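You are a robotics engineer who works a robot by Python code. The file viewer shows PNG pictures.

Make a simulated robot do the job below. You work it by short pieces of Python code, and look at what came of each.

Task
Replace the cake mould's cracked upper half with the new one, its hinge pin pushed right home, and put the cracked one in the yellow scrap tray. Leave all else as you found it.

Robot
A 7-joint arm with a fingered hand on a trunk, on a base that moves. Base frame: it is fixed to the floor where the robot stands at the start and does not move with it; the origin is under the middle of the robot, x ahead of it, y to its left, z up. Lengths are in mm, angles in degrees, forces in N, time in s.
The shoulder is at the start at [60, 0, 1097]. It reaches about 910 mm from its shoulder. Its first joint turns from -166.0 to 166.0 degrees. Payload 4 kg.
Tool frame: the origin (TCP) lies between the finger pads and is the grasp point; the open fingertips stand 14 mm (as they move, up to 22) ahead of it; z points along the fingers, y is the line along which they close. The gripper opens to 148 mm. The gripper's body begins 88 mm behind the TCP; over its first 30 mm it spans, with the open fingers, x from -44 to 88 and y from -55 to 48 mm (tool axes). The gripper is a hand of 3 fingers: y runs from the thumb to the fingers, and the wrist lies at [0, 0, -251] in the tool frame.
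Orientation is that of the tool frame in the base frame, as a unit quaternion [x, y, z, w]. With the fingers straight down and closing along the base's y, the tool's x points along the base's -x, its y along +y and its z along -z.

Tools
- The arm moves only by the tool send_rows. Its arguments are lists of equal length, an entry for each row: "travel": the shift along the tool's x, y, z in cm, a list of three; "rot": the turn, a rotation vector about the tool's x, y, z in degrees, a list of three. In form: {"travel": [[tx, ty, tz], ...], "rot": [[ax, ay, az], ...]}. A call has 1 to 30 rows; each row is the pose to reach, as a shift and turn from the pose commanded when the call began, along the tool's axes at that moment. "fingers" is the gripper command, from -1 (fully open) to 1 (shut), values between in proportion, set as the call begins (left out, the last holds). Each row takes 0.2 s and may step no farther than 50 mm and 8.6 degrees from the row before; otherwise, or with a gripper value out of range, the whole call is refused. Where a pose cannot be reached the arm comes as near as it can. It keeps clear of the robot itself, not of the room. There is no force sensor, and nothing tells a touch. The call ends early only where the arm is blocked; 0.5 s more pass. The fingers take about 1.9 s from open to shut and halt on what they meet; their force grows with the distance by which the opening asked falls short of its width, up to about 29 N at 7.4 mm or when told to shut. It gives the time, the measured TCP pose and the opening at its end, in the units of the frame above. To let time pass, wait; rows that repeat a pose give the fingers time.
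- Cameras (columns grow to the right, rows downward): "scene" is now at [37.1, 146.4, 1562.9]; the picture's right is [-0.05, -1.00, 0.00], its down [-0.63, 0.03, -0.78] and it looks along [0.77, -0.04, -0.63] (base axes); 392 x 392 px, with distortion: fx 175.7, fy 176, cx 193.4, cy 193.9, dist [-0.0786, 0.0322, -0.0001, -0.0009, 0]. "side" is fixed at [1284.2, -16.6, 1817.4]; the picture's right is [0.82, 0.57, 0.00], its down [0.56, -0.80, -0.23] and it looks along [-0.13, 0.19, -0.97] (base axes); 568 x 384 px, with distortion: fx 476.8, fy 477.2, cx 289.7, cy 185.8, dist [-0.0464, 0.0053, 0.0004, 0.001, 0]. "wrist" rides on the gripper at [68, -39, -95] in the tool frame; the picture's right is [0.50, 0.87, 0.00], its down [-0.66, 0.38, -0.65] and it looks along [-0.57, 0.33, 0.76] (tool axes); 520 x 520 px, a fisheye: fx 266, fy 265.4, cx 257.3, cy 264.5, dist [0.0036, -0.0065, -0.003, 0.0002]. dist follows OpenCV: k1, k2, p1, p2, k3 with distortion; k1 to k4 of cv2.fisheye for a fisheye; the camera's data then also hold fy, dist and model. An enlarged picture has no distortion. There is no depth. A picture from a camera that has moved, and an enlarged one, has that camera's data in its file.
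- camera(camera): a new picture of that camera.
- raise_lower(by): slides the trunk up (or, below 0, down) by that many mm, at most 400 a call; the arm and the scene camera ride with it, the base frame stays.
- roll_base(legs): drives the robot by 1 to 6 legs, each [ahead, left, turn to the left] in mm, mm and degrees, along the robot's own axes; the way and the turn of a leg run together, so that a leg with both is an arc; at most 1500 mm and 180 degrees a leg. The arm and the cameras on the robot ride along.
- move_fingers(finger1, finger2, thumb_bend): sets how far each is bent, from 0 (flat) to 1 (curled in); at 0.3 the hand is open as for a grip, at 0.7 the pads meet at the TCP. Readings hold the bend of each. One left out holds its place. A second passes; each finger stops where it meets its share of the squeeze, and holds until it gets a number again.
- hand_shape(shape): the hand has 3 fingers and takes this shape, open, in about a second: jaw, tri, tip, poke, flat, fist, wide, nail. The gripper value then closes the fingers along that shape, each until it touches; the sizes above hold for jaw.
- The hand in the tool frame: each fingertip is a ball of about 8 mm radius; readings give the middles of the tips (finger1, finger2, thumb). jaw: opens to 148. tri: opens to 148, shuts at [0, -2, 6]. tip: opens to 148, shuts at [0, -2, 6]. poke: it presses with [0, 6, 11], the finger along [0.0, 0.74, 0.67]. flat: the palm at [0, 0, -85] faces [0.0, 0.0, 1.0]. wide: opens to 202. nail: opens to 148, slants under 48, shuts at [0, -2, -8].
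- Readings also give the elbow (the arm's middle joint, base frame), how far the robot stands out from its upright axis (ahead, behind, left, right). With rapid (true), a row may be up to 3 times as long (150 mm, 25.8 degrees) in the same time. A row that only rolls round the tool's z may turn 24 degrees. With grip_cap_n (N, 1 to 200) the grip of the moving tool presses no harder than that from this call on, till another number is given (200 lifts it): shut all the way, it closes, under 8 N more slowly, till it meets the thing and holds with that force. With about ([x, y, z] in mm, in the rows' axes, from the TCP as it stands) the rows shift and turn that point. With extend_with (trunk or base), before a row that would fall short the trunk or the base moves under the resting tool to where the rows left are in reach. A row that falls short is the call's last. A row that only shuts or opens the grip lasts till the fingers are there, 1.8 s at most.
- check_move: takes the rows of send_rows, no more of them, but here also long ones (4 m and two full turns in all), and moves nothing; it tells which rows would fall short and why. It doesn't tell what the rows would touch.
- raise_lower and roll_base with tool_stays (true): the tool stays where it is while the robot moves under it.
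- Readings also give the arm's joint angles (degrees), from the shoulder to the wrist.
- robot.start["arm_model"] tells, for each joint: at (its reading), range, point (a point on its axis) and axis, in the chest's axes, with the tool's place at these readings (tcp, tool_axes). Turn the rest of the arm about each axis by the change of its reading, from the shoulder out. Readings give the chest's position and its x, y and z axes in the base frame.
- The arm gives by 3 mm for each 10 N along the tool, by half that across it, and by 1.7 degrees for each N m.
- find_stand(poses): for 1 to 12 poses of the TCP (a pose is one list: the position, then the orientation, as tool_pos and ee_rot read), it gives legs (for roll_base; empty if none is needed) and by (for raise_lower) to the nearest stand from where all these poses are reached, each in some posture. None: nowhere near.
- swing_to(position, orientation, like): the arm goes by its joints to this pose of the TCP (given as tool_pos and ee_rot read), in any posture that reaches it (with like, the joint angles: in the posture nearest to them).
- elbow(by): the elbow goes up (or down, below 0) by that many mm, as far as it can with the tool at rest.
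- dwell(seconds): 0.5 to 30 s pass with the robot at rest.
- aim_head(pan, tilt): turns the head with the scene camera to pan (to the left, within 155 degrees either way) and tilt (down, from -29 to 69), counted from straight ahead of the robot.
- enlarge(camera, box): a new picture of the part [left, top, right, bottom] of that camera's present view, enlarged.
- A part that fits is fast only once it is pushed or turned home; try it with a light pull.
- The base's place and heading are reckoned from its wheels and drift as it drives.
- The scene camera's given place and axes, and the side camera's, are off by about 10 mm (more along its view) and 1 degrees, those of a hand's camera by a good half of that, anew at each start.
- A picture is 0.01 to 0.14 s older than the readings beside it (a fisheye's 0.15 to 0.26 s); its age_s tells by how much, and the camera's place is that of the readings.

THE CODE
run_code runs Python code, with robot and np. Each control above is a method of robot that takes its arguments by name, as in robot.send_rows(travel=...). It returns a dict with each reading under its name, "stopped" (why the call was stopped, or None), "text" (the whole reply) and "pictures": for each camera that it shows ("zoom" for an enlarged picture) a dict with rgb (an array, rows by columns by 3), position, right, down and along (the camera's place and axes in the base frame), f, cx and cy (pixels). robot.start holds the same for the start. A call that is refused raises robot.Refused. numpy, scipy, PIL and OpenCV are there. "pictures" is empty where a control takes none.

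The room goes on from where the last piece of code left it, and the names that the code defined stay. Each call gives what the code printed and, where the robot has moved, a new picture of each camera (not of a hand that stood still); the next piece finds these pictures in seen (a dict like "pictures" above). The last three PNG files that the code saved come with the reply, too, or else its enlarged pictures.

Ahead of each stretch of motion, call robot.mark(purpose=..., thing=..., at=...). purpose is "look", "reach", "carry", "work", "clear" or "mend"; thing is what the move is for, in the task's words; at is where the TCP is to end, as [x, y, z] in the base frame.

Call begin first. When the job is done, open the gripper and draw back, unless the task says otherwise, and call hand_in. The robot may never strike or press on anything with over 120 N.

Request:
begin()

```text
The code runs in /workdir/runs/start0.
time: 0.0
tool_pos: [267.3, -213.6, 1065.8]
ee_rot: [0.0, 1.0, 0.0, 0.0]
grip_width: 147.9
shape: jaw
bend: [0.3, 0.3, 0.3]
fingertips: [[70.1, 40.5, 5.7], [-71.0, 40.3, 5.9], [-0.2, -81.9, 5.9]]
joint angles: [44.8, -7.2, -1.0, 125.0, -0.1, 62.3, -135.7]
elbow: [53.9, 5.9, 1431.6]
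trunk travel left (down, up): [-532.0, 58.0]
robot x, y, heading: [-0.5, 0.3, 0.2]
stands out: [350.0, 285.0, 328.0, 304.0]
chest position: [-0.1, -0.4, 1095.9]
chest axes: [[1.0, 0.0, 0.0], [0.0, 1.0, 0.0], [0.0, 0.0, 1.0]]
head pan, tilt: [-2.7, 39.2]
at 0 s; pictures: scene, wrist, side
```

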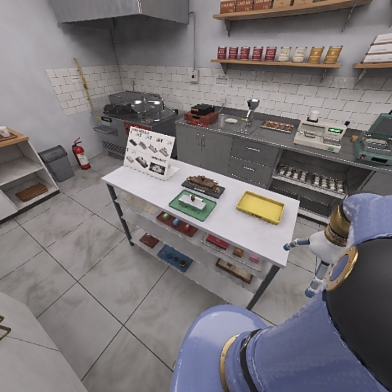

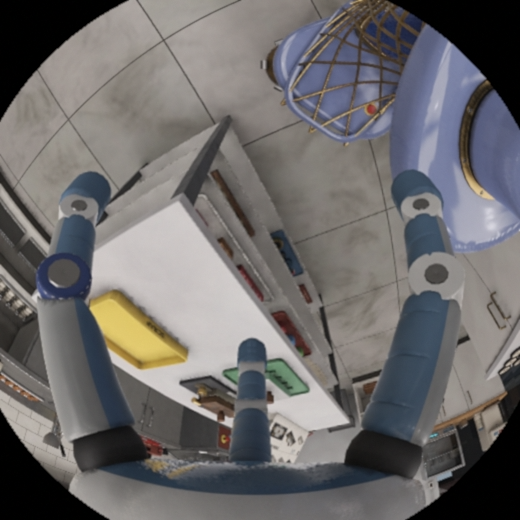

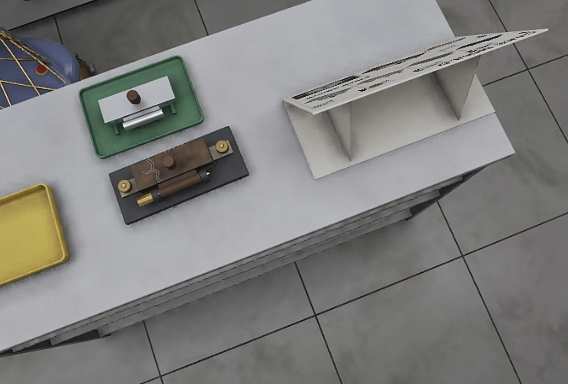

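```python
from PIL import Image
import json
def sv(p,name): Image.fromarray(np.array(p['rgb']).astype(np.uint8)).save(name)
print({k:(v if k not in('pictures',) else None) for k,v in robot.start.items() if k not in ('text',)})
r=robot.enlarge(camera='scene',box=[115,120,185,190]); p=r['pictures']['zoom']; sv(p,'a.png'); print(p['rgb'].shape,{k:v for k,v in p.items() if k!='rgb'})
r=robot.enlarge(camera='side',box=[100,110,260,240]); zs1=p=r['pictures']['zoom']; sv(p,'b.png'); print(p['rgb'].shape,{k:v for k,v in p.items() if k!='rgb'})
r=robot.enlarge(camera='side',box=[70,45,215,165]); zs2=p=r['pictures']['zoom']; sv(p,'c.png')
```

```text
{'stopped': None, 'time': 0.0, 'tool_pos': [267.3, -213.6, 1065.8], 'ee_rot': [0.0, 1.0, 0.0, 0.0], 'grip_width': 147.9, 'shape': 'jaw', 'bend': [0.3, 0.3, 0.3], 'fingertips': [[70.1, 40.5, 5.7], [-71.0, 40.3, 5.9], [-0.2, -81.9, 5.9]], 'joint angles': [44.8, -7.2, -1.0, 125.0, -0.1, 62.3, -135.7], 'elbow': [53.9, 5.9, 1431.6], 'trunk travel left (down, up)': [-532.0, 58.0], 'robot x, y, heading': [-0.5, 0.3, 0.2], 'stands out': [350.0, 285.0, 328.0, 304.0], 'chest position': [-0.1, -0.4, 1095.9], 'chest axes': [[1.0, 0.0, 0.0], [0.0, 1.0, 0.0], [0.0, 0.0, 1.0]], 'head pan, tilt': [-2.7, 39.2], 'pictures': None, 'arm_model': {'at': [44.79, -7.25, -0.96, 124.99, -0.15, 62.25, -135.68], 'range': [[-164.0, 164.0], [-84.0, 118.0], [-147.0, 147.0], [2.0, 147.0], [-164.0, 164.0], [-115.0, 115.0], [-172.0, 172.0]], 'point': [[60.0, 0.0, -161.7], [60.0, 0.0, 0.2], [51.0, 8.9, 100.4], [55.2, 3.9, 338.7], [131.0, -73.8, 322.8], [267.0, -213.1, 220.4], [266.9, -213.1, 150.4]], 'axis': [[0.0, 0.0, -1.0], [0.7045, 0.7097, 0.0], [-0.0895, 0.0888, 0.992], [0.7162, 0.6979, 0.0021], [0.6184, -0.6331, -0.4656], [0.7154, 0.6988, -0.0001], [-0.0001, 0.0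, -1.0]], 'slides': [False, False, False, False, False, False, False], 'tcp': [266.9, -213.1, -30.2], 'tool_axes': [[-1.0, -0.0001, 0.0001], [-0.0001, 1.0, 0.0], [-0.0001, 0.0, -1.0]]}}
(392, 392, 3) {'position': array([  37.1,  146.4, 1562.9]), 'right': array([-0.0478, -0.9989,  0.    ]), 'down': array([-0.631 ,  0.0302, -0.7752]), 'along': array([ 0.7743, -0.0371, -0.6317]), 'f': 956.3, 'cx': 437.4, 'cy': 412.3, 'age_s': 0.021}
(383, 568, 3) {'position': array([1284.2,  -16.6, 1817.4]), 'right': array([0.8182, 0.5749, 0.    ]), 'down': array([ 0.5592, -0.7959, -0.232 ]), 'along': array([-0.1334,  0.1898, -0.9727]), 'f': 1393.0, 'cx': 607.2, 'cy': 223.4, 'age_s': 0.054}
at 0 s; pictures: a.png, b.png, c.png
```

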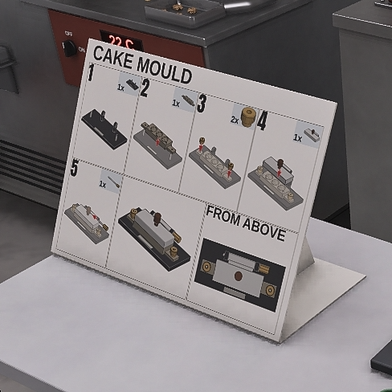

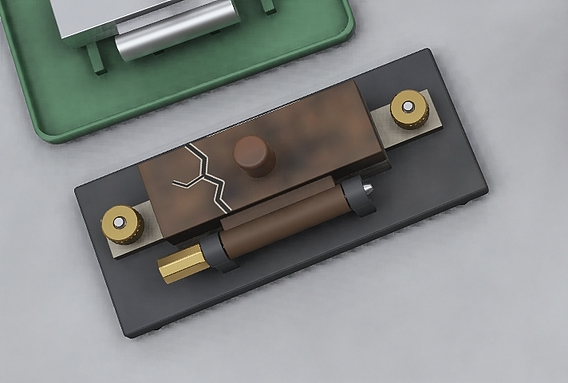

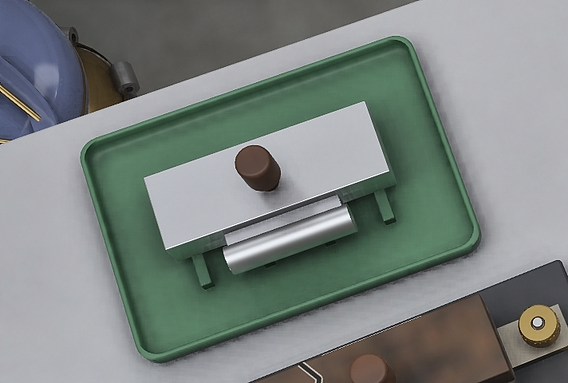

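```python
def zoom(cam,box,name,scale=2):
    r=robot.enlarge(camera=cam,box=box); p=r['pictures']['zoom']
    im=Image.fromarray(np.array(p['rgb']).astype(np.uint8))
    if scale!=1: im=im.resize((int(im.width*scale),int(im.height*scale)),Image.LANCZOS)
    im.save(name); return p
z1=zoom('scene',[122,126,178,182],'a.png',2.5)
z2=zoom('scene',[165,165,235,225],'b.png',2.5)
z3=zoom('scene',[90,130,310,330],'c.png',2.5)
```

```text
at 0 s; pictures: a.png, b.png, c.png
```

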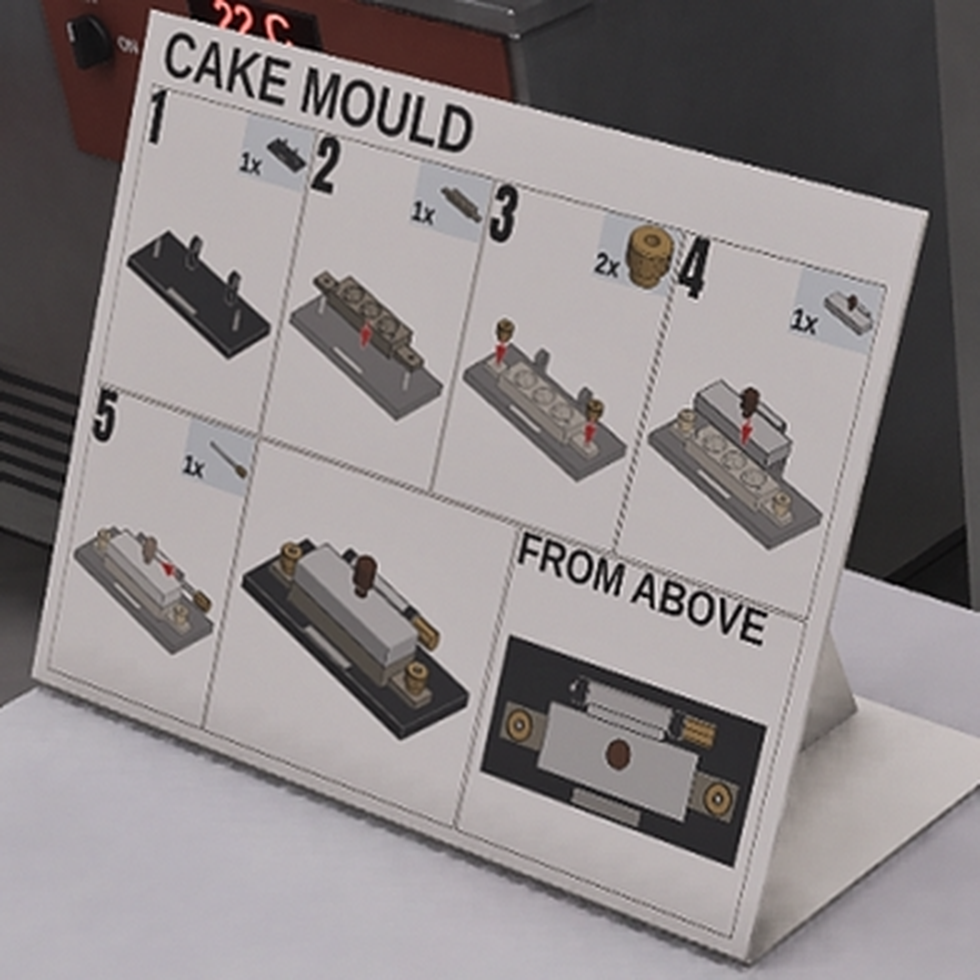

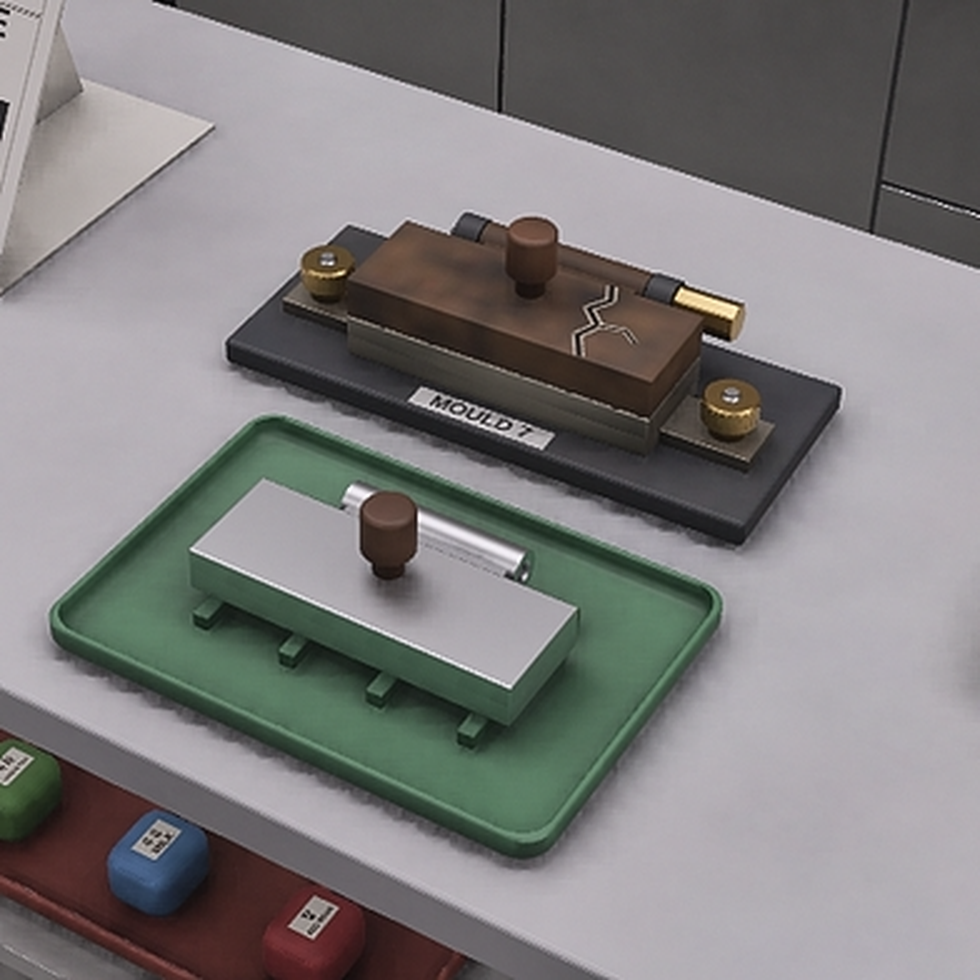

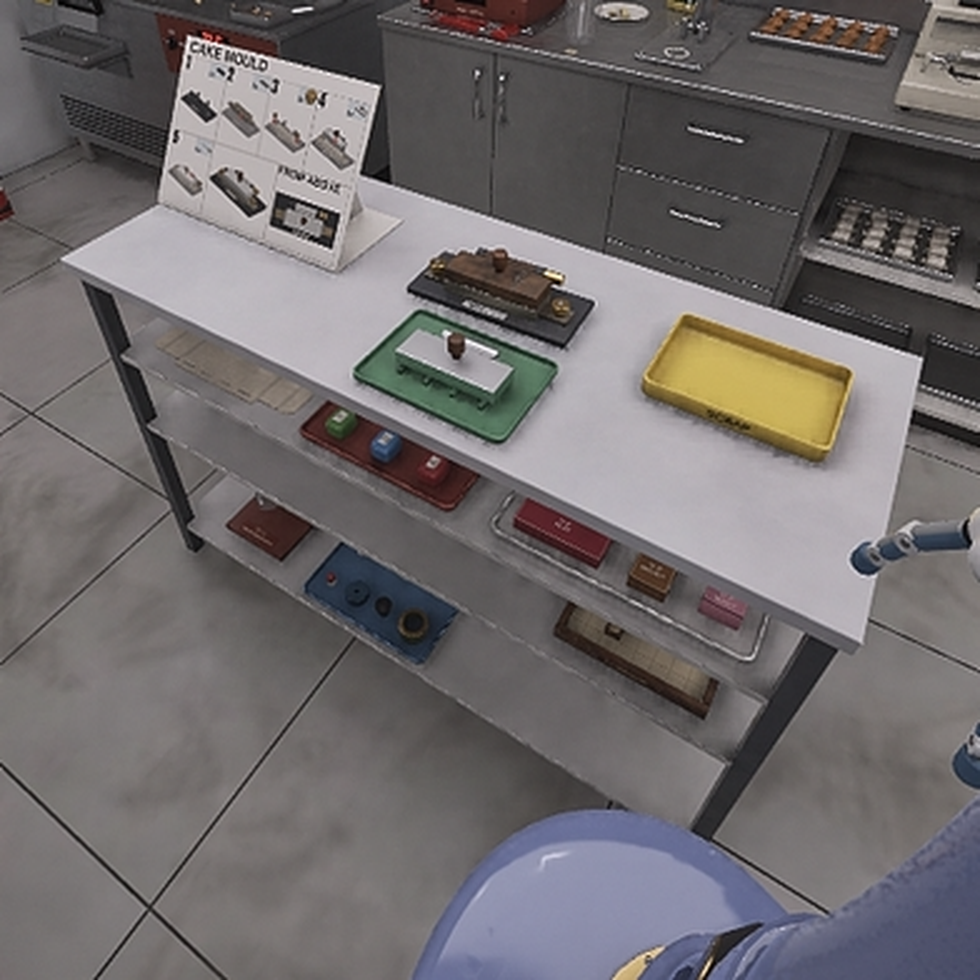

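```python
z4=zoom('side',[110,150,205,214],'a.png',2)
z5=zoom('side',[165,120,260,184],'b.png',2)
z6=zoom('side',[90,75,185,139],'c.png',2)
for z in (z1,z2,z3,z4,z5,z6): print(z['rgb'].shape,{k:v for k,v in z.items() if k!='rgb'})
```

```text
(392, 392, 3) {'position': array([  37.1,  146.4, 1562.9]), 'right': array([-0.0478, -0.9989,  0.    ]), 'down': array([-0.631 ,  0.0302, -0.7752]), 'along': array([ 0.7743, -0.0371, -0.6317]), 'f': 1199.0, 'cx': 497.3, 'cy': 472.9, 'age_s': 0.021}
(392, 392, 3) {'position': array([  37.1,  146.4, 1562.9]), 'right': array([-0.0478, -0.9989,  0.    ]), 'down': array([-0.631 ,  0.0302, -0.7752]), 'along': array([ 0.7743, -0.0371, -0.6317]), 'f': 977.3, 'cx': 158.7, 'cy': 189.6, 'age_s': 0.021}
(392, 392, 3) {'position': array([  37.1,  146.4, 1562.9]), 'right': array([-0.0478, -0.9989,  0.    ]), 'down': array([-0.631 ,  0.0302, -0.7752]), 'along': array([ 0.7743, -0.0371, -0.6317]), 'f': 298.2, 'cx': 183.5, 'cy': 130.8, 'age_s': 0.021}
(383, 568, 3) {'position': array([1284.2,  -16.6, 1817.4]), 'right': array([0.8182, 0.5749, 0.    ]), 'down': array([ 0.5592, -0.7959, -0.232 ]), 'along': array([-0.1334,  0.1898, -0.9727]), 'f': 2812.6, 'cx': 1068.7, 'cy': 214.1, 'age_s': 0.054}
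(383, 568, 3) {'position': array([1284.2,  -16.6, 1817.4]), 'right': array([0.8182, 0.5749, 0.    ]), 'down': array([ 0.5592, -0.7959, -0.232 ]), 'along': array([-0.1334,  0.1898, -0.9727]), 'f': 2832.7, 'cx': 744.5, 'cy': 392.9, 'age_s': 0.054}
(383, 568, 3) {'position': array([1284.2,  -16.6, 1817.4]), 'right': array([0.8182, 0.5749, 0.    ]), 'down': array([ 0.5592, -0.7959, -0.232 ]), 'along': array([-0.1334,  0.1898, -0.9727]), 'f': 2787.7, 'cx': 1182.0, 'cy': 656.2, 'age_s': 0.054}
at 0 s; pictures: a.png, b.png, c.png
```

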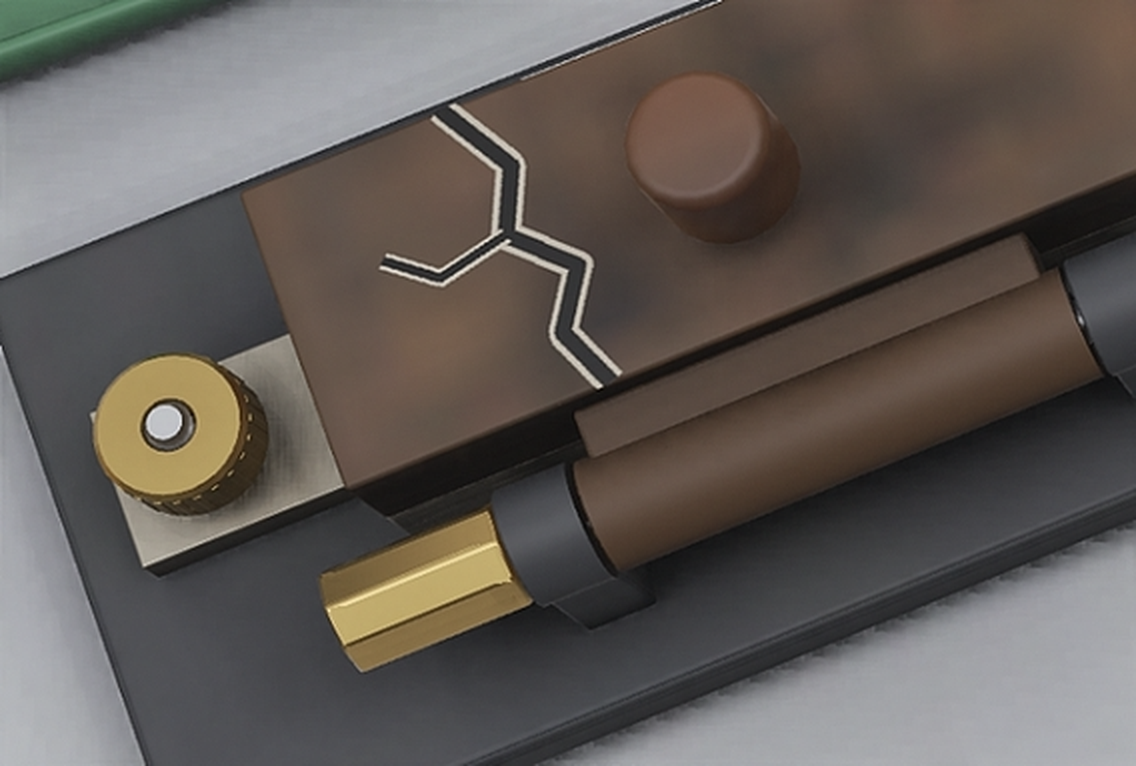

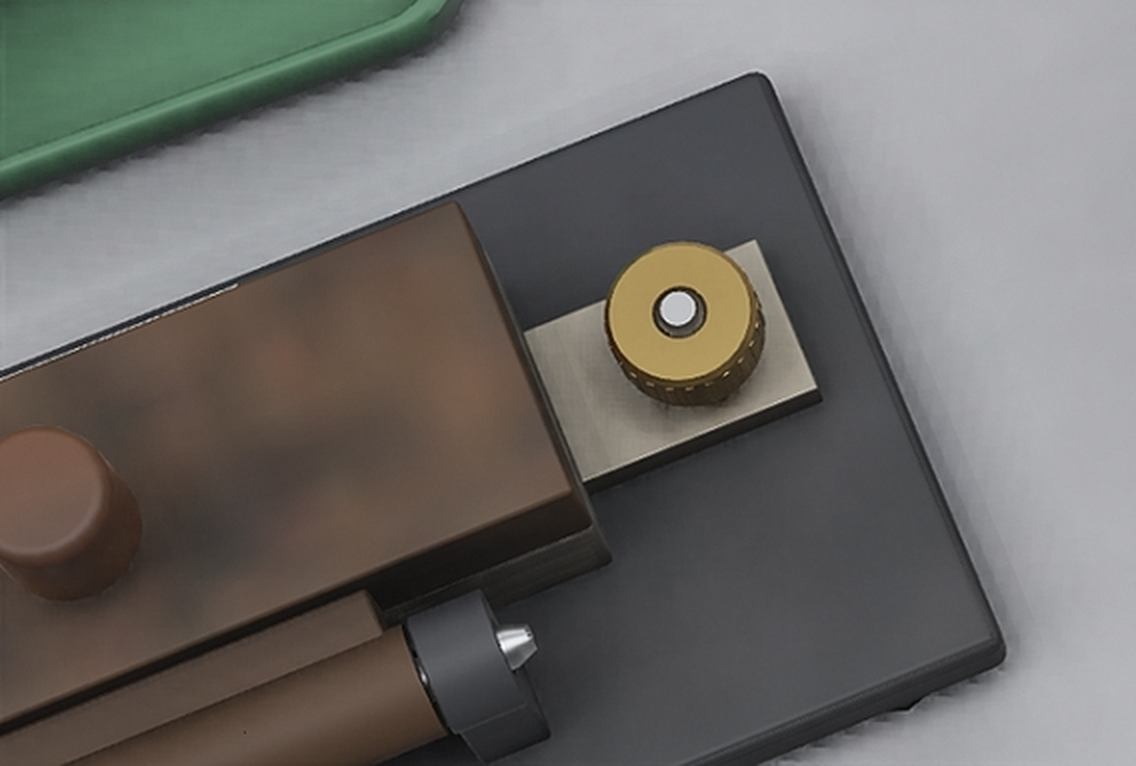

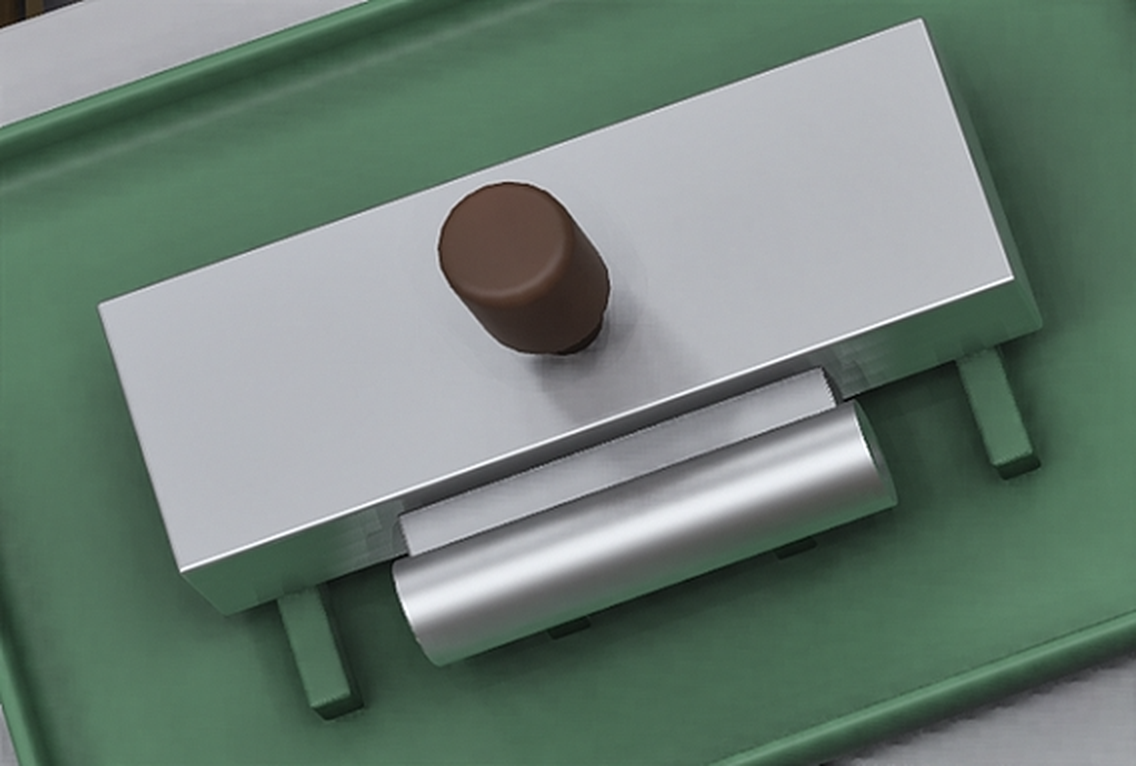

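```python
def ray(p,u,v,s=1):
    u=(u+0.5)/s-0.5; v=(v+0.5)/s-0.5
    d=np.array(p['along'])+np.array(p['right'])*(u-p['cx'])/p['f']+np.array(p['down'])*(v-p['cy'])/p['f']
    return np.array(p['position'],float), d/np.linalg.norm(d)
def tri(*rs):
    A=np.zeros((3,3));b=np.zeros(3)
    for o,d in rs:
        M=np.eye(3)-np.outer(d,d);A+=M;b+=M@o
    x=np.linalg.solve(A,b)
    return x,[round(float(np.linalg.norm(np.cross(x-o,d))),1) for o,d in rs]
def onz(r,z):
    o,d=r; return o+d*(z-o[2])/d[2]
np.set_printoptions(precision=1,suppress=True)
P={}
pts={'oldknob':((532,229),(z4,694,135)),'studR':((731,394),(z4,164,420)),'studL':((328,259),(z5,677,308)),
'oFR':((653,381),(z4,243,192)),'oBR':((703,312),(z4,346,487)),'oFL':((347,283),(z5,457,201)),'oBL':((408,222),(z5,574,490)),
'newknob':((388,504),(z6,505,243)),'nFR':((511,688),(z6,99,304)),'nBR':((579,609),(z6,181,571)),'nFL':((190,551),(z6,921,18)),'nBL':((266,479),(z6,1012,278)),
'headend':((740,321),(z4,338,622)),'baseFL':((227,343),(z5,762,72)),'baseBL':((349,226),(z5,1000,640))}
for k,(a,(z,u,v)) in pts.items():
    x,e=tri(ray(z2,*a,2.5),ray(z,u,v,2)); P[k]=x; print(k,x,e)
for a,b in [('oFR','oFL'),('oBR','oBL'),('nFR','nFL'),('nBR','nBL'),('studR','studL'),('oFR','oBR'),('nFR','nBR')]:
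    d=P[b]-P[a]; print(a,b,d,np.linalg.norm(d),np.degrees(np.arctan2(d[1],d[0])))
```

```text
oldknob [950.1  50.4 958.5] [8.0, 8.0]
studR [888.9 -34.2 908.6] [7.7, 7.7]
studL [1000.6  141.1  911.9] [8.0, 8.0]
oFR [881.2   2.9 923.2] [8.2, 8.2]
oBR [927.8 -25.8 925.7] [7.9, 7.9]
oFL [963.1 133.  923.7] [7.9, 7.9]
oBL [1009.6  103.4  925.5] [8.6, 8.6]
newknob [793.7 120.6 931.8] [6.7, 6.7]
nFR [722.   75.9 895.9] [6.7, 6.7]
nBR [766.3  45.2 895.9] [7.3, 7.3]
nFL [808.6 202.5 897.7] [6.8, 6.8]
nBL [853.4 171.4 898.7] [7.6, 7.6]
headend [936.2 -44.6 913.9] [8.3, 8.3]
baseFL [977.4 189.9 881.6] [7.9, 7.9]
baseBL [1072.3  129.9  883.1] [8.7, 8.7]
oFR oFL [ 81.9 130.2   0.4] 153.80665564088213 57.81056024637365
oBR oBL [ 81.9 129.2  -0.2] 152.97713043800704 57.63870905447272
nFR nFL [ 86.7 126.5   1.8] 153.38931337110498 55.5943626532237
nBR nBL [ 87.1 126.2   2.8] 153.40407652157106 55.392248478117665
studR studL [111.7 175.3   3.3] 207.90729552560796 57.49414512459079
oFR oBR [ 46.6 -28.7   2.5] 54.771616437208856 -31.636870261060544
nFR nBR [ 44.3 -30.7  -0.1] 53.91729273306262 -34.76047810692476
at 0 s; pictures: none, as the robot has not moved
```

```python
z7=zoom('side',[0,0,568,384],'a.png',2)
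z8=zoom('scene',[225,180,295,240],'b.png',2.5)
z9=zoom('side',[0,170,150,300],'c.png',2)
print(robot.start['text'])
```

```text
time: 0.0
tool_pos: [267.3, -213.6, 1065.8]
ee_rot: [0.0, 1.0, 0.0, 0.0]
grip_width: 147.9
shape: jaw
bend: [0.3, 0.3, 0.3]
fingertips: [[70.1, 40.5, 5.7], [-71.0, 40.3, 5.9], [-0.2, -81.9, 5.9]]
joint angles: [44.8, -7.2, -1.0, 125.0, -0.1, 62.3, -135.7]
elbow: [53.9, 5.9, 1431.6]
trunk travel left (down, up): [-532.0, 58.0]
robot x, y, heading: [-0.5, 0.3, 0.2]
stands out: [350.0, 285.0, 328.0, 304.0]
chest position: [-0.1, -0.4, 1095.9]
chest axes: [[1.0, 0.0, 0.0], [0.0, 1.0, 0.0], [0.0, 0.0, 1.0]]
head pan, tilt: [-2.7, 39.2]
at 0 s; pictures: a.png, b.png, c.png
```

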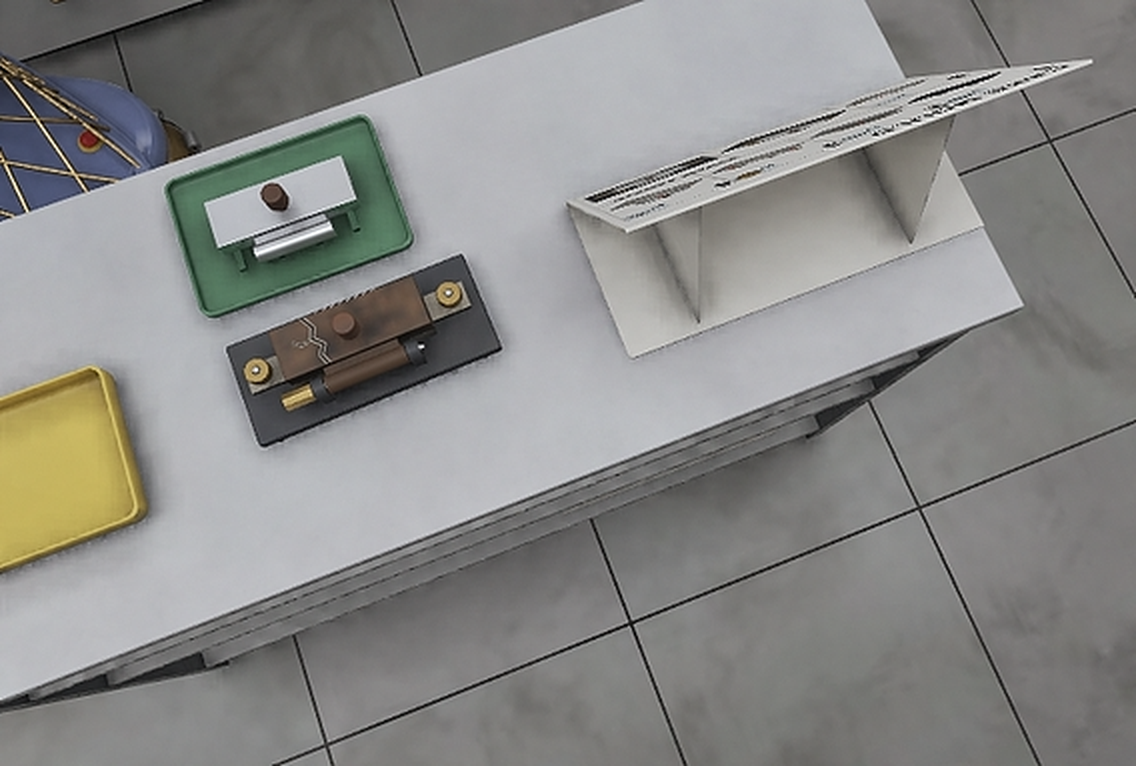

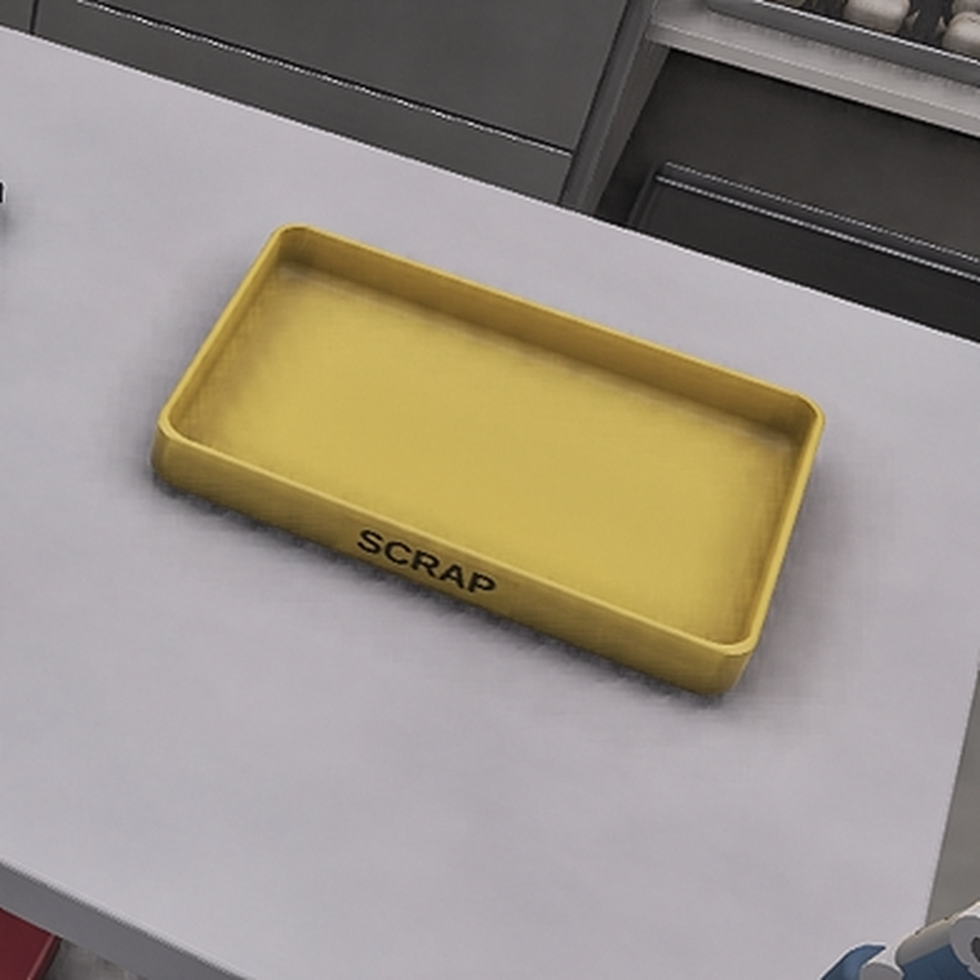

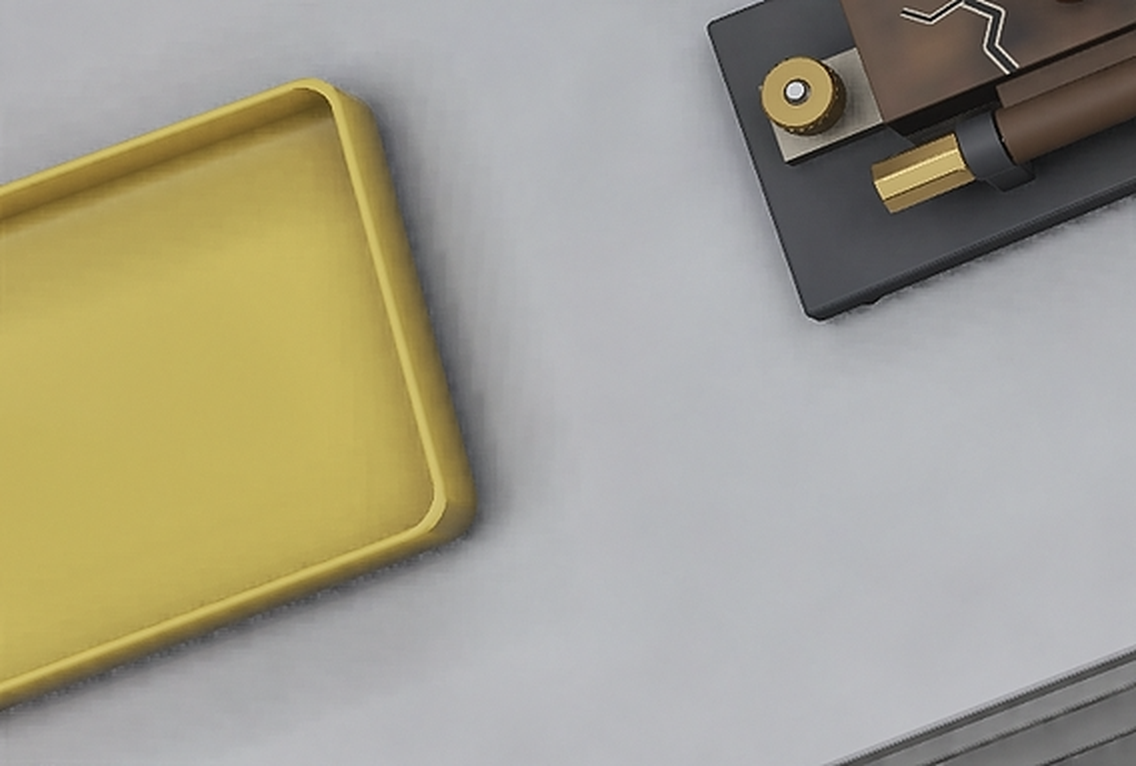

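```python
x,e=tri(ray(z2,214,126,2.5),ray(z7,633,357,2)); print('placard base',x,e); zt=x[2]-2
for n,a,b in [('yFL',(161,425),(322,82)),('yBL',(291,227),(437,525))]:
    x,e=tri(ray(z8,*a,2.5),ray(z9,*b,2)); P[n]=x; print(n,x,e)
zy=P['yFL'][2]
Y=[onz(ray(z8,u,v,2.5),zy) for u,v in [(161,425),(291,227),(820,405),(742,652)]]; print(np.array(Y),np.mean(Y,0))
T=[onz(ray(z3,u,v,2.5),zt) for u,v in [(862,640),(921,357),(62,260)]]; print(np.array(T))
T2=[onz(ray(z7,u,v,2),zt) for u,v in [(0,222),(645,0),(1022,306),(0,700)]]; print(np.array(T2))
d=T[2]-T[0]; print(np.degrees(np.arctan2(d[1],d[0]))); d=T2[1]-T2[0]; print(np.degrees(np.arctan2(d[1],d[0])))
a=np.radians(57.5); U=np.array([np.cos(a),np.sin(a),0]); N=np.array([np.sin(a),-np.cos(a),0])
for k,v in list(P.items())+[('Y%d'%i,y) for i,y in enumerate(Y)]+[('T%d'%i,y) for i,y in enumerate(T+T2)]: print(k,round(v@N),round(v@U),round(v[2]))
```

```text
placard base [1189.7  200.8  873.8] [10.1, 10.1]
yFL [ 745.1 -125.4  891.2] [6.6, 6.6]
yBL [ 877.3 -218.3  888. ] [7.0, 7.0]
[[ 745.4 -132.3  891.2]
 [ 874.6 -224.1  891.2]
 [ 744.3 -412.2  891.2]
 [ 611.4 -320.3  891.2]] [ 743.9 -272.2  891.2]
[[ 387.  -261.   871.8]
 [ 788.5 -536.5  871.8]
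 [1092.5  753.1  871.8]]
[[ 540.   -59.7  871.8]
 [ 960.8  572.1  871.8]
 [1497.9  496.4  871.8]
 [ 882.7 -422.5  871.8]]
55.1738055943457
56.33712325846325
oldknob 774 553 959
studR 768 449 909
studL 768 657 912
oFR 742 476 923
oBR 796 477 926
oFL 741 630 924
oBL 796 630 925
newknob 605 528 932
nFR 568 452 896
nBR 622 450 896
nFL 573 605 898
nBL 628 603 899
headend 814 465 914
baseFL 722 685 882
baseBL 835 686 883
yFL 696 295 891
yBL 857 287 888
Y0 700 289 891
Y1 858 281 891
Y2 849 52 891
Y3 688 58 891
T0 467 -12 872
T1 953 -29 872
T2 517 1222 872
T3 488 240 872
T4 503 999 872
T5 997 1223 872
T6 971 118 872
at 0 s; pictures: none, as the robot has not moved
```

```python
from scipy.spatial.transform import Rotation as R
za=zoom('wrist',[240,0,440,170],'a.png',2)
zb=zoom('side',[0,10,130,130],'b.png',2)
Z=np.array([0,0,1.])
def nuz(n,u,z): return n*N+u*U+z*Z
def ori(y,z):
    y=np.array(y,float);z=np.array(z,float);z/=np.linalg.norm(z);y=y-z*(y@z);y/=np.linalg.norm(y)
    return R.from_matrix(np.c_[np.cross(y,z),y,z])
R0=ori(N,-Z)
poses=[list(nuz(*p))+list(R0.as_quat()) for p in [(824,468,920),(824,330,920),(774,553,952),(774,553,1010),(774,180,920),(605,528,925),(630,250,882)]]
r=robot.find_stand(poses=poses); print(r['text'])
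print({k:v for k,v in za.items() if k!='rgb'})
```

```text
legs: [[375.0, 225.0, 0.0], [0.0, 0.0, -15.0]]
by: 0.0
{'position': array([ 198.9, -252.9, 1159.3]), 'right': array([-0.5,  0.9, -0. ]), 'down': array([0.7, 0.4, 0.7]), 'along': array([ 0.6,  0.3, -0.8]), 'f': 231.4, 'cx': 23.5, 'cy': 496.1, 'age_s': 0.224}
at 0 s; pictures: scene, wrist, side, a.png, b.png
```

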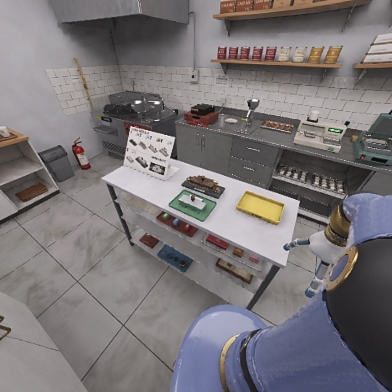

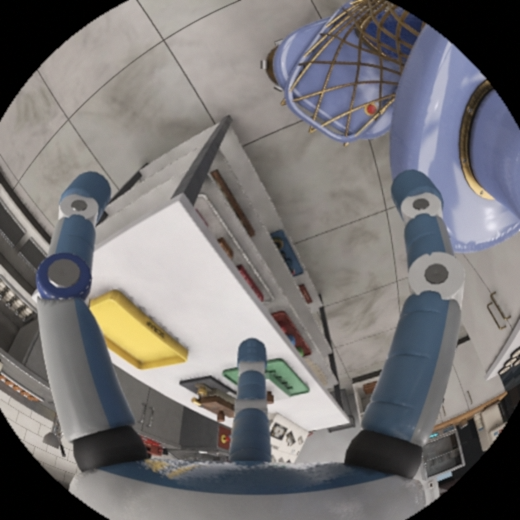

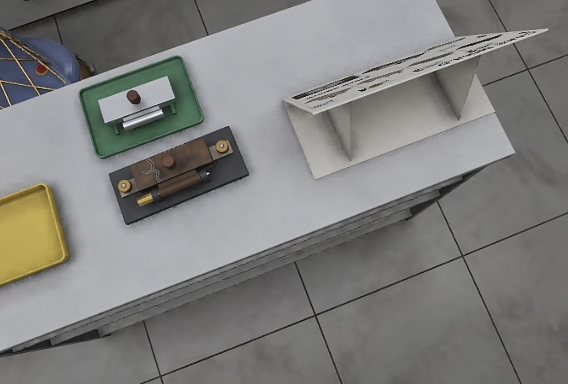

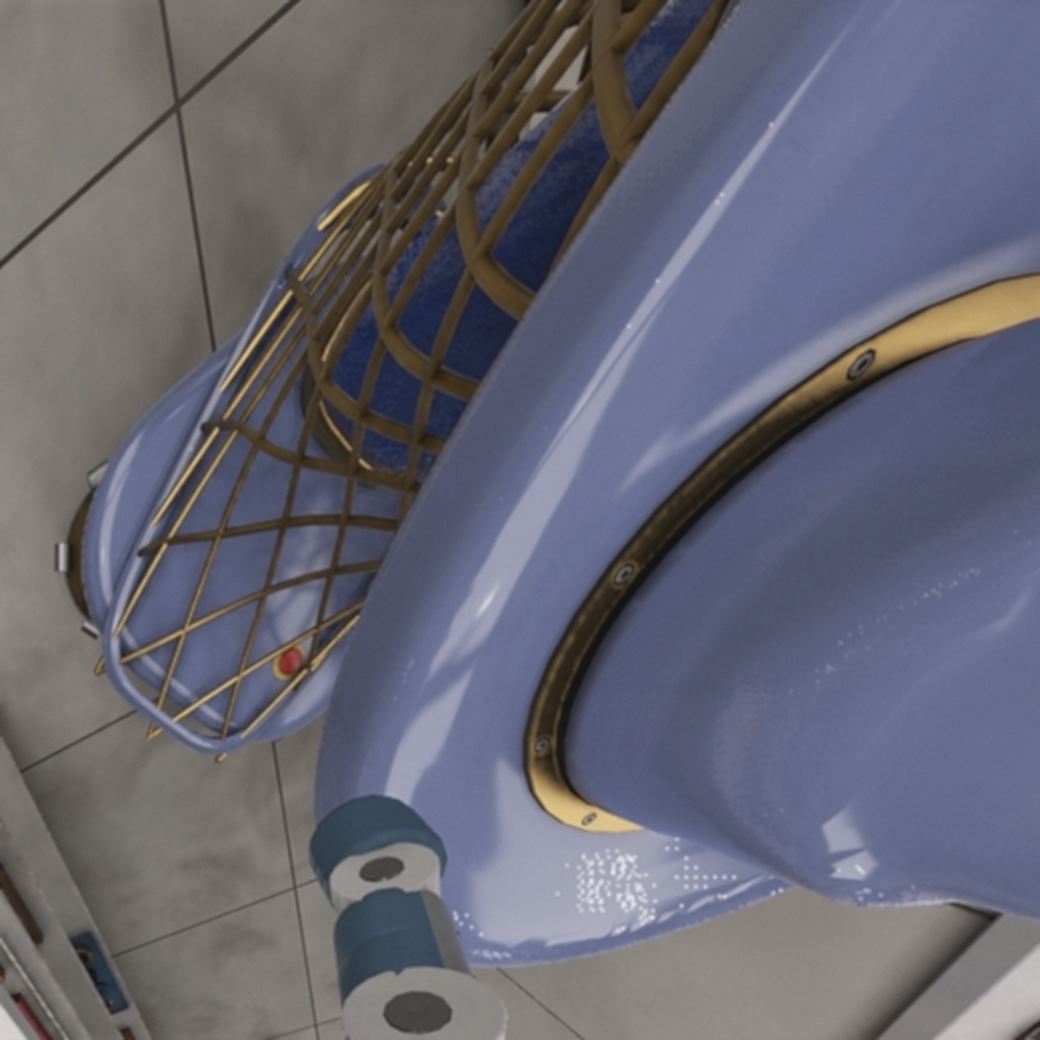

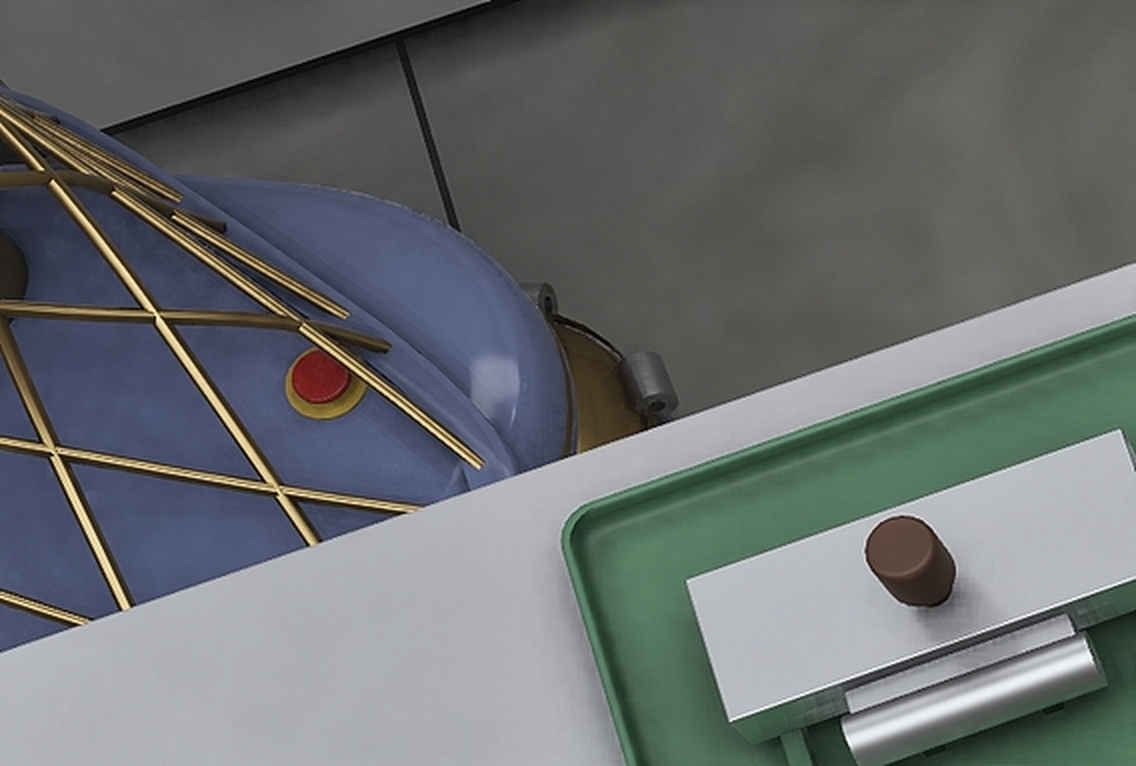

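```python
print('button',tri(ray(za,289,661,2),ray(zb,320,375,2)))
for z in (60,100,150): print('wheel wrist',z,onz(ray(za,58,557,2),z),'side',onz(ray(zb,660,385,2),z))
for z in (200,250,300,350):
    print(z,[onz(ray(za,u,v,2),z)[:2].round() for u,v in [(85,560),(100,670),(150,738),(218,762),(270,738),(370,170),(300,240),(220,350)]])
am=robot.start['arm_model']
AT=np.array(am['at']);PT=np.array(am['point']);AX=np.array(am['axis']);AX/=np.linalg.norm(AX,axis=1)[:,None];RG=np.array(am['range'])
TA=np.array(am['tool_axes']).T
def fk(q):
    Rm=np.eye(3);t=np.zeros(3);pts=[]
    for i in range(7):
        pts.append(Rm@PT[i]+t)
        Ri=R.from_rotvec(AX[i]*np.radians(q[i]-AT[i])).as_matrix()
        t=Rm@(PT[i]-Ri@PT[i])+t; Rm=Rm@Ri
    return Rm@np.array(am['tcp'])+t,Rm@TA,pts
for e in (2,10,20,30,40,50,60,125):
    q=AT.copy();q[3]=e;p,Rm,pts=fk(q);print(e,np.linalg.norm(pts[5]-pts[1]))
```

```text
button (array([ 75.4, 124.6, 253.1]), [3.0, 3.0])
wheel wrist 60 [ 148.4 -261.6   60. ] side [110.1 267.1  60. ]
wheel wrist 100 [ 150.2 -261.3  100. ] side [136.8 260.7 100. ]
wheel wrist 150 [ 152.5 -260.9  150. ] side [170.2 252.6 150. ]
200 [array([ 137., -223.]), array([ 240., -126.]), array([280.,  13.]), array([247., 151.]), array([168., 206.]), array([-275., -125.]), array([-209., -157.]), array([-107., -182.])]
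250 [array([ 140., -225.]), array([ 238., -133.]), array([275.,  -1.]), array([245., 130.]), array([170., 182.]), array([-251., -131.]), array([-188., -162.]), array([ -91., -186.])]
300 [array([ 144., -226.]), array([ 236., -139.]), array([271., -15.]), array([242., 109.]), array([172., 158.]), array([-226., -138.]), array([-166., -167.]), array([ -75., -189.])]
350 [array([ 147., -228.]), array([ 233., -146.]), array([267., -29.]), array([240.,  88.]), array([173., 134.]), array([-201., -145.]), array([-145., -172.]), array([ -59., -193.])]
2 661.1873732812602
10 663.8696934144418
20 662.6760836519318
30 656.4410817879705
40 645.2121970055025
50 629.0749963321196
60 608.1524634124268
125 369.74731321801454
at 0 s; pictures: none, as the robot has not moved
```

```python
print('cabinet',[(round(onz(ray(zb,u,v,2),0)@N),round(onz(ray(zb,u,v,2),0)@U)) for u,v in [(105,132),(490,0)]])
tgt=nuz(150,435,0)[:2]; th=np.radians(-33.5)
V=np.array([[np.sin(th),-(1-np.cos(th))],[1-np.cos(th),np.sin(th)]])/th
leg=np.linalg.solve(V,tgt); print(tgt,leg)
hp=R.from_rotvec([0,0,th]).apply([267.3,-213.6,1065.8])+np.r_[tgt,0]
robot.mark(purpose='reach',thing='hinge pin',at=[float(v) for v in hp])
r=robot.roll_base(legs=[[float(leg[0]),float(leg[1]),-33.5]]); print(r['text'])
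```

```text
cabinet [(-419, -27), (-417, 247)]
[360.2 286.3] [266.2 383.4]
time: 2.8
tool_pos: [461.3, -37.8, 1066.2]
ee_rot: [0.292, 0.956, -0.001, 0.0]
grip_width: 147.9
shape: jaw
bend: [0.3, 0.3, 0.3]
fingertips: [[70.1, 40.5, 5.7], [-71.0, 40.3, 5.9], [-0.2, -81.9, 5.9]]
joint angles: [44.8, -7.3, -1.0, 125.0, -0.2, 62.2, -135.7]
elbow: [407.3, 260.9, 1438.5]
trunk travel left (down, up): [-532.0, 58.0]
robot x, y, heading: [360.9, 284.9, -34.1]
stands out: [350.0, 300.0, 328.0, 318.0]
chest position: [360.1, 288.1, 1096.2]
chest axes: [[0.8295, -0.5585, 0.0], [0.5585, 0.8295, 0.0004], [-0.0002, -0.0003, 1.0]]
head pan, tilt: [-2.7, 39.2]
at 3 s; pictures: scene, wrist, side
```

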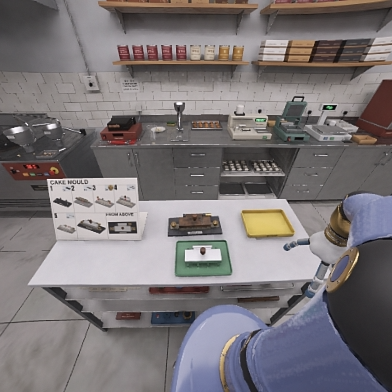

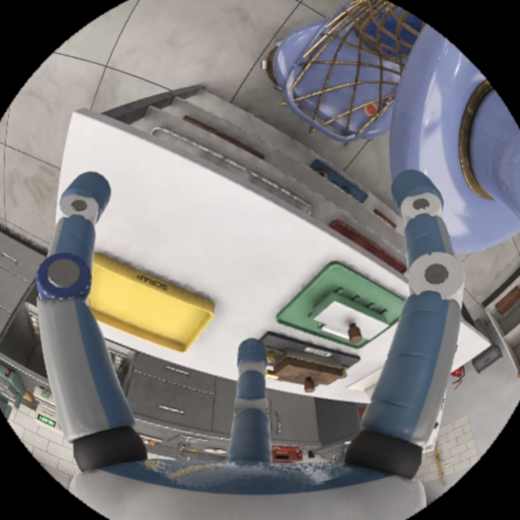

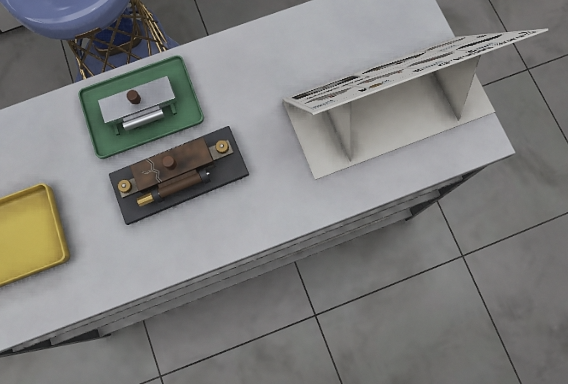

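```python
S0=r
y1=zoom('scene',[162,195,227,260],'a.png',3)
y2=zoom('wrist',[255,310,365,410],'b.png',2)
y3=zoom('scene',[170,228,235,293],'c.png',3)
np.set_printoptions(precision=4,suppress=True)
for z in (y1,y2,y3): print(z['rgb'].shape,{k:v for k,v in z.items() if k!='rgb'})
print({k:v for k,v in seen['wrist'].items() if k!='rgb'})
np.set_printoptions(precision=1,suppress=True)
```

```text
(392, 392, 3) {'position': array([ 472.4,  388.3, 1562.9]), 'right': array([-0.5975, -0.8019, -0.0004]), 'down': array([-0.5065,  0.3777, -0.7751]), 'along': array([ 0.6217, -0.4629, -0.6318]), 'f': 1046.5, 'cx': 189.0, 'cy': -6.8, 'age_s': 0.043}
(520, 520, 3) {'position': array([ 384.6,  -32.2, 1160.5]), 'right': array([0.0696, 0.9975, 0.0001]), 'down': array([ 0.7553, -0.0528,  0.6532]), 'along': array([ 0.6517, -0.0453, -0.7571]), 'f': 1057.2, 'cx': 10.2, 'cy': -176.7, 'age_s': 0.213}
(392, 392, 3) {'position': array([ 472.4,  388.3, 1562.9]), 'right': array([-0.5975, -0.8019, -0.0004]), 'down': array([-0.5065,  0.3777, -0.7751]), 'along': array([ 0.6217, -0.4629, -0.6318]), 'f': 1021.1, 'cx': 141.0, 'cy': -198.6, 'age_s': 0.043}
{'position': array([ 384.6,  -32.2, 1160.5]), 'right': array([0.0696, 0.9975, 0.0001]), 'down': array([ 0.7553, -0.0528,  0.6532]), 'along': array([ 0.6517, -0.0453, -0.7571]), 'f': 266.0, 'cx': 257.3, 'cy': 264.5, 'fy': 265.4, 'dist': array([ 0.0036, -0.0065, -0.003 ,  0.0002]), 'model': 'fisheye', 'age_s': 0.213}
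at 3 s; pictures: a.png, b.png, c.png
```

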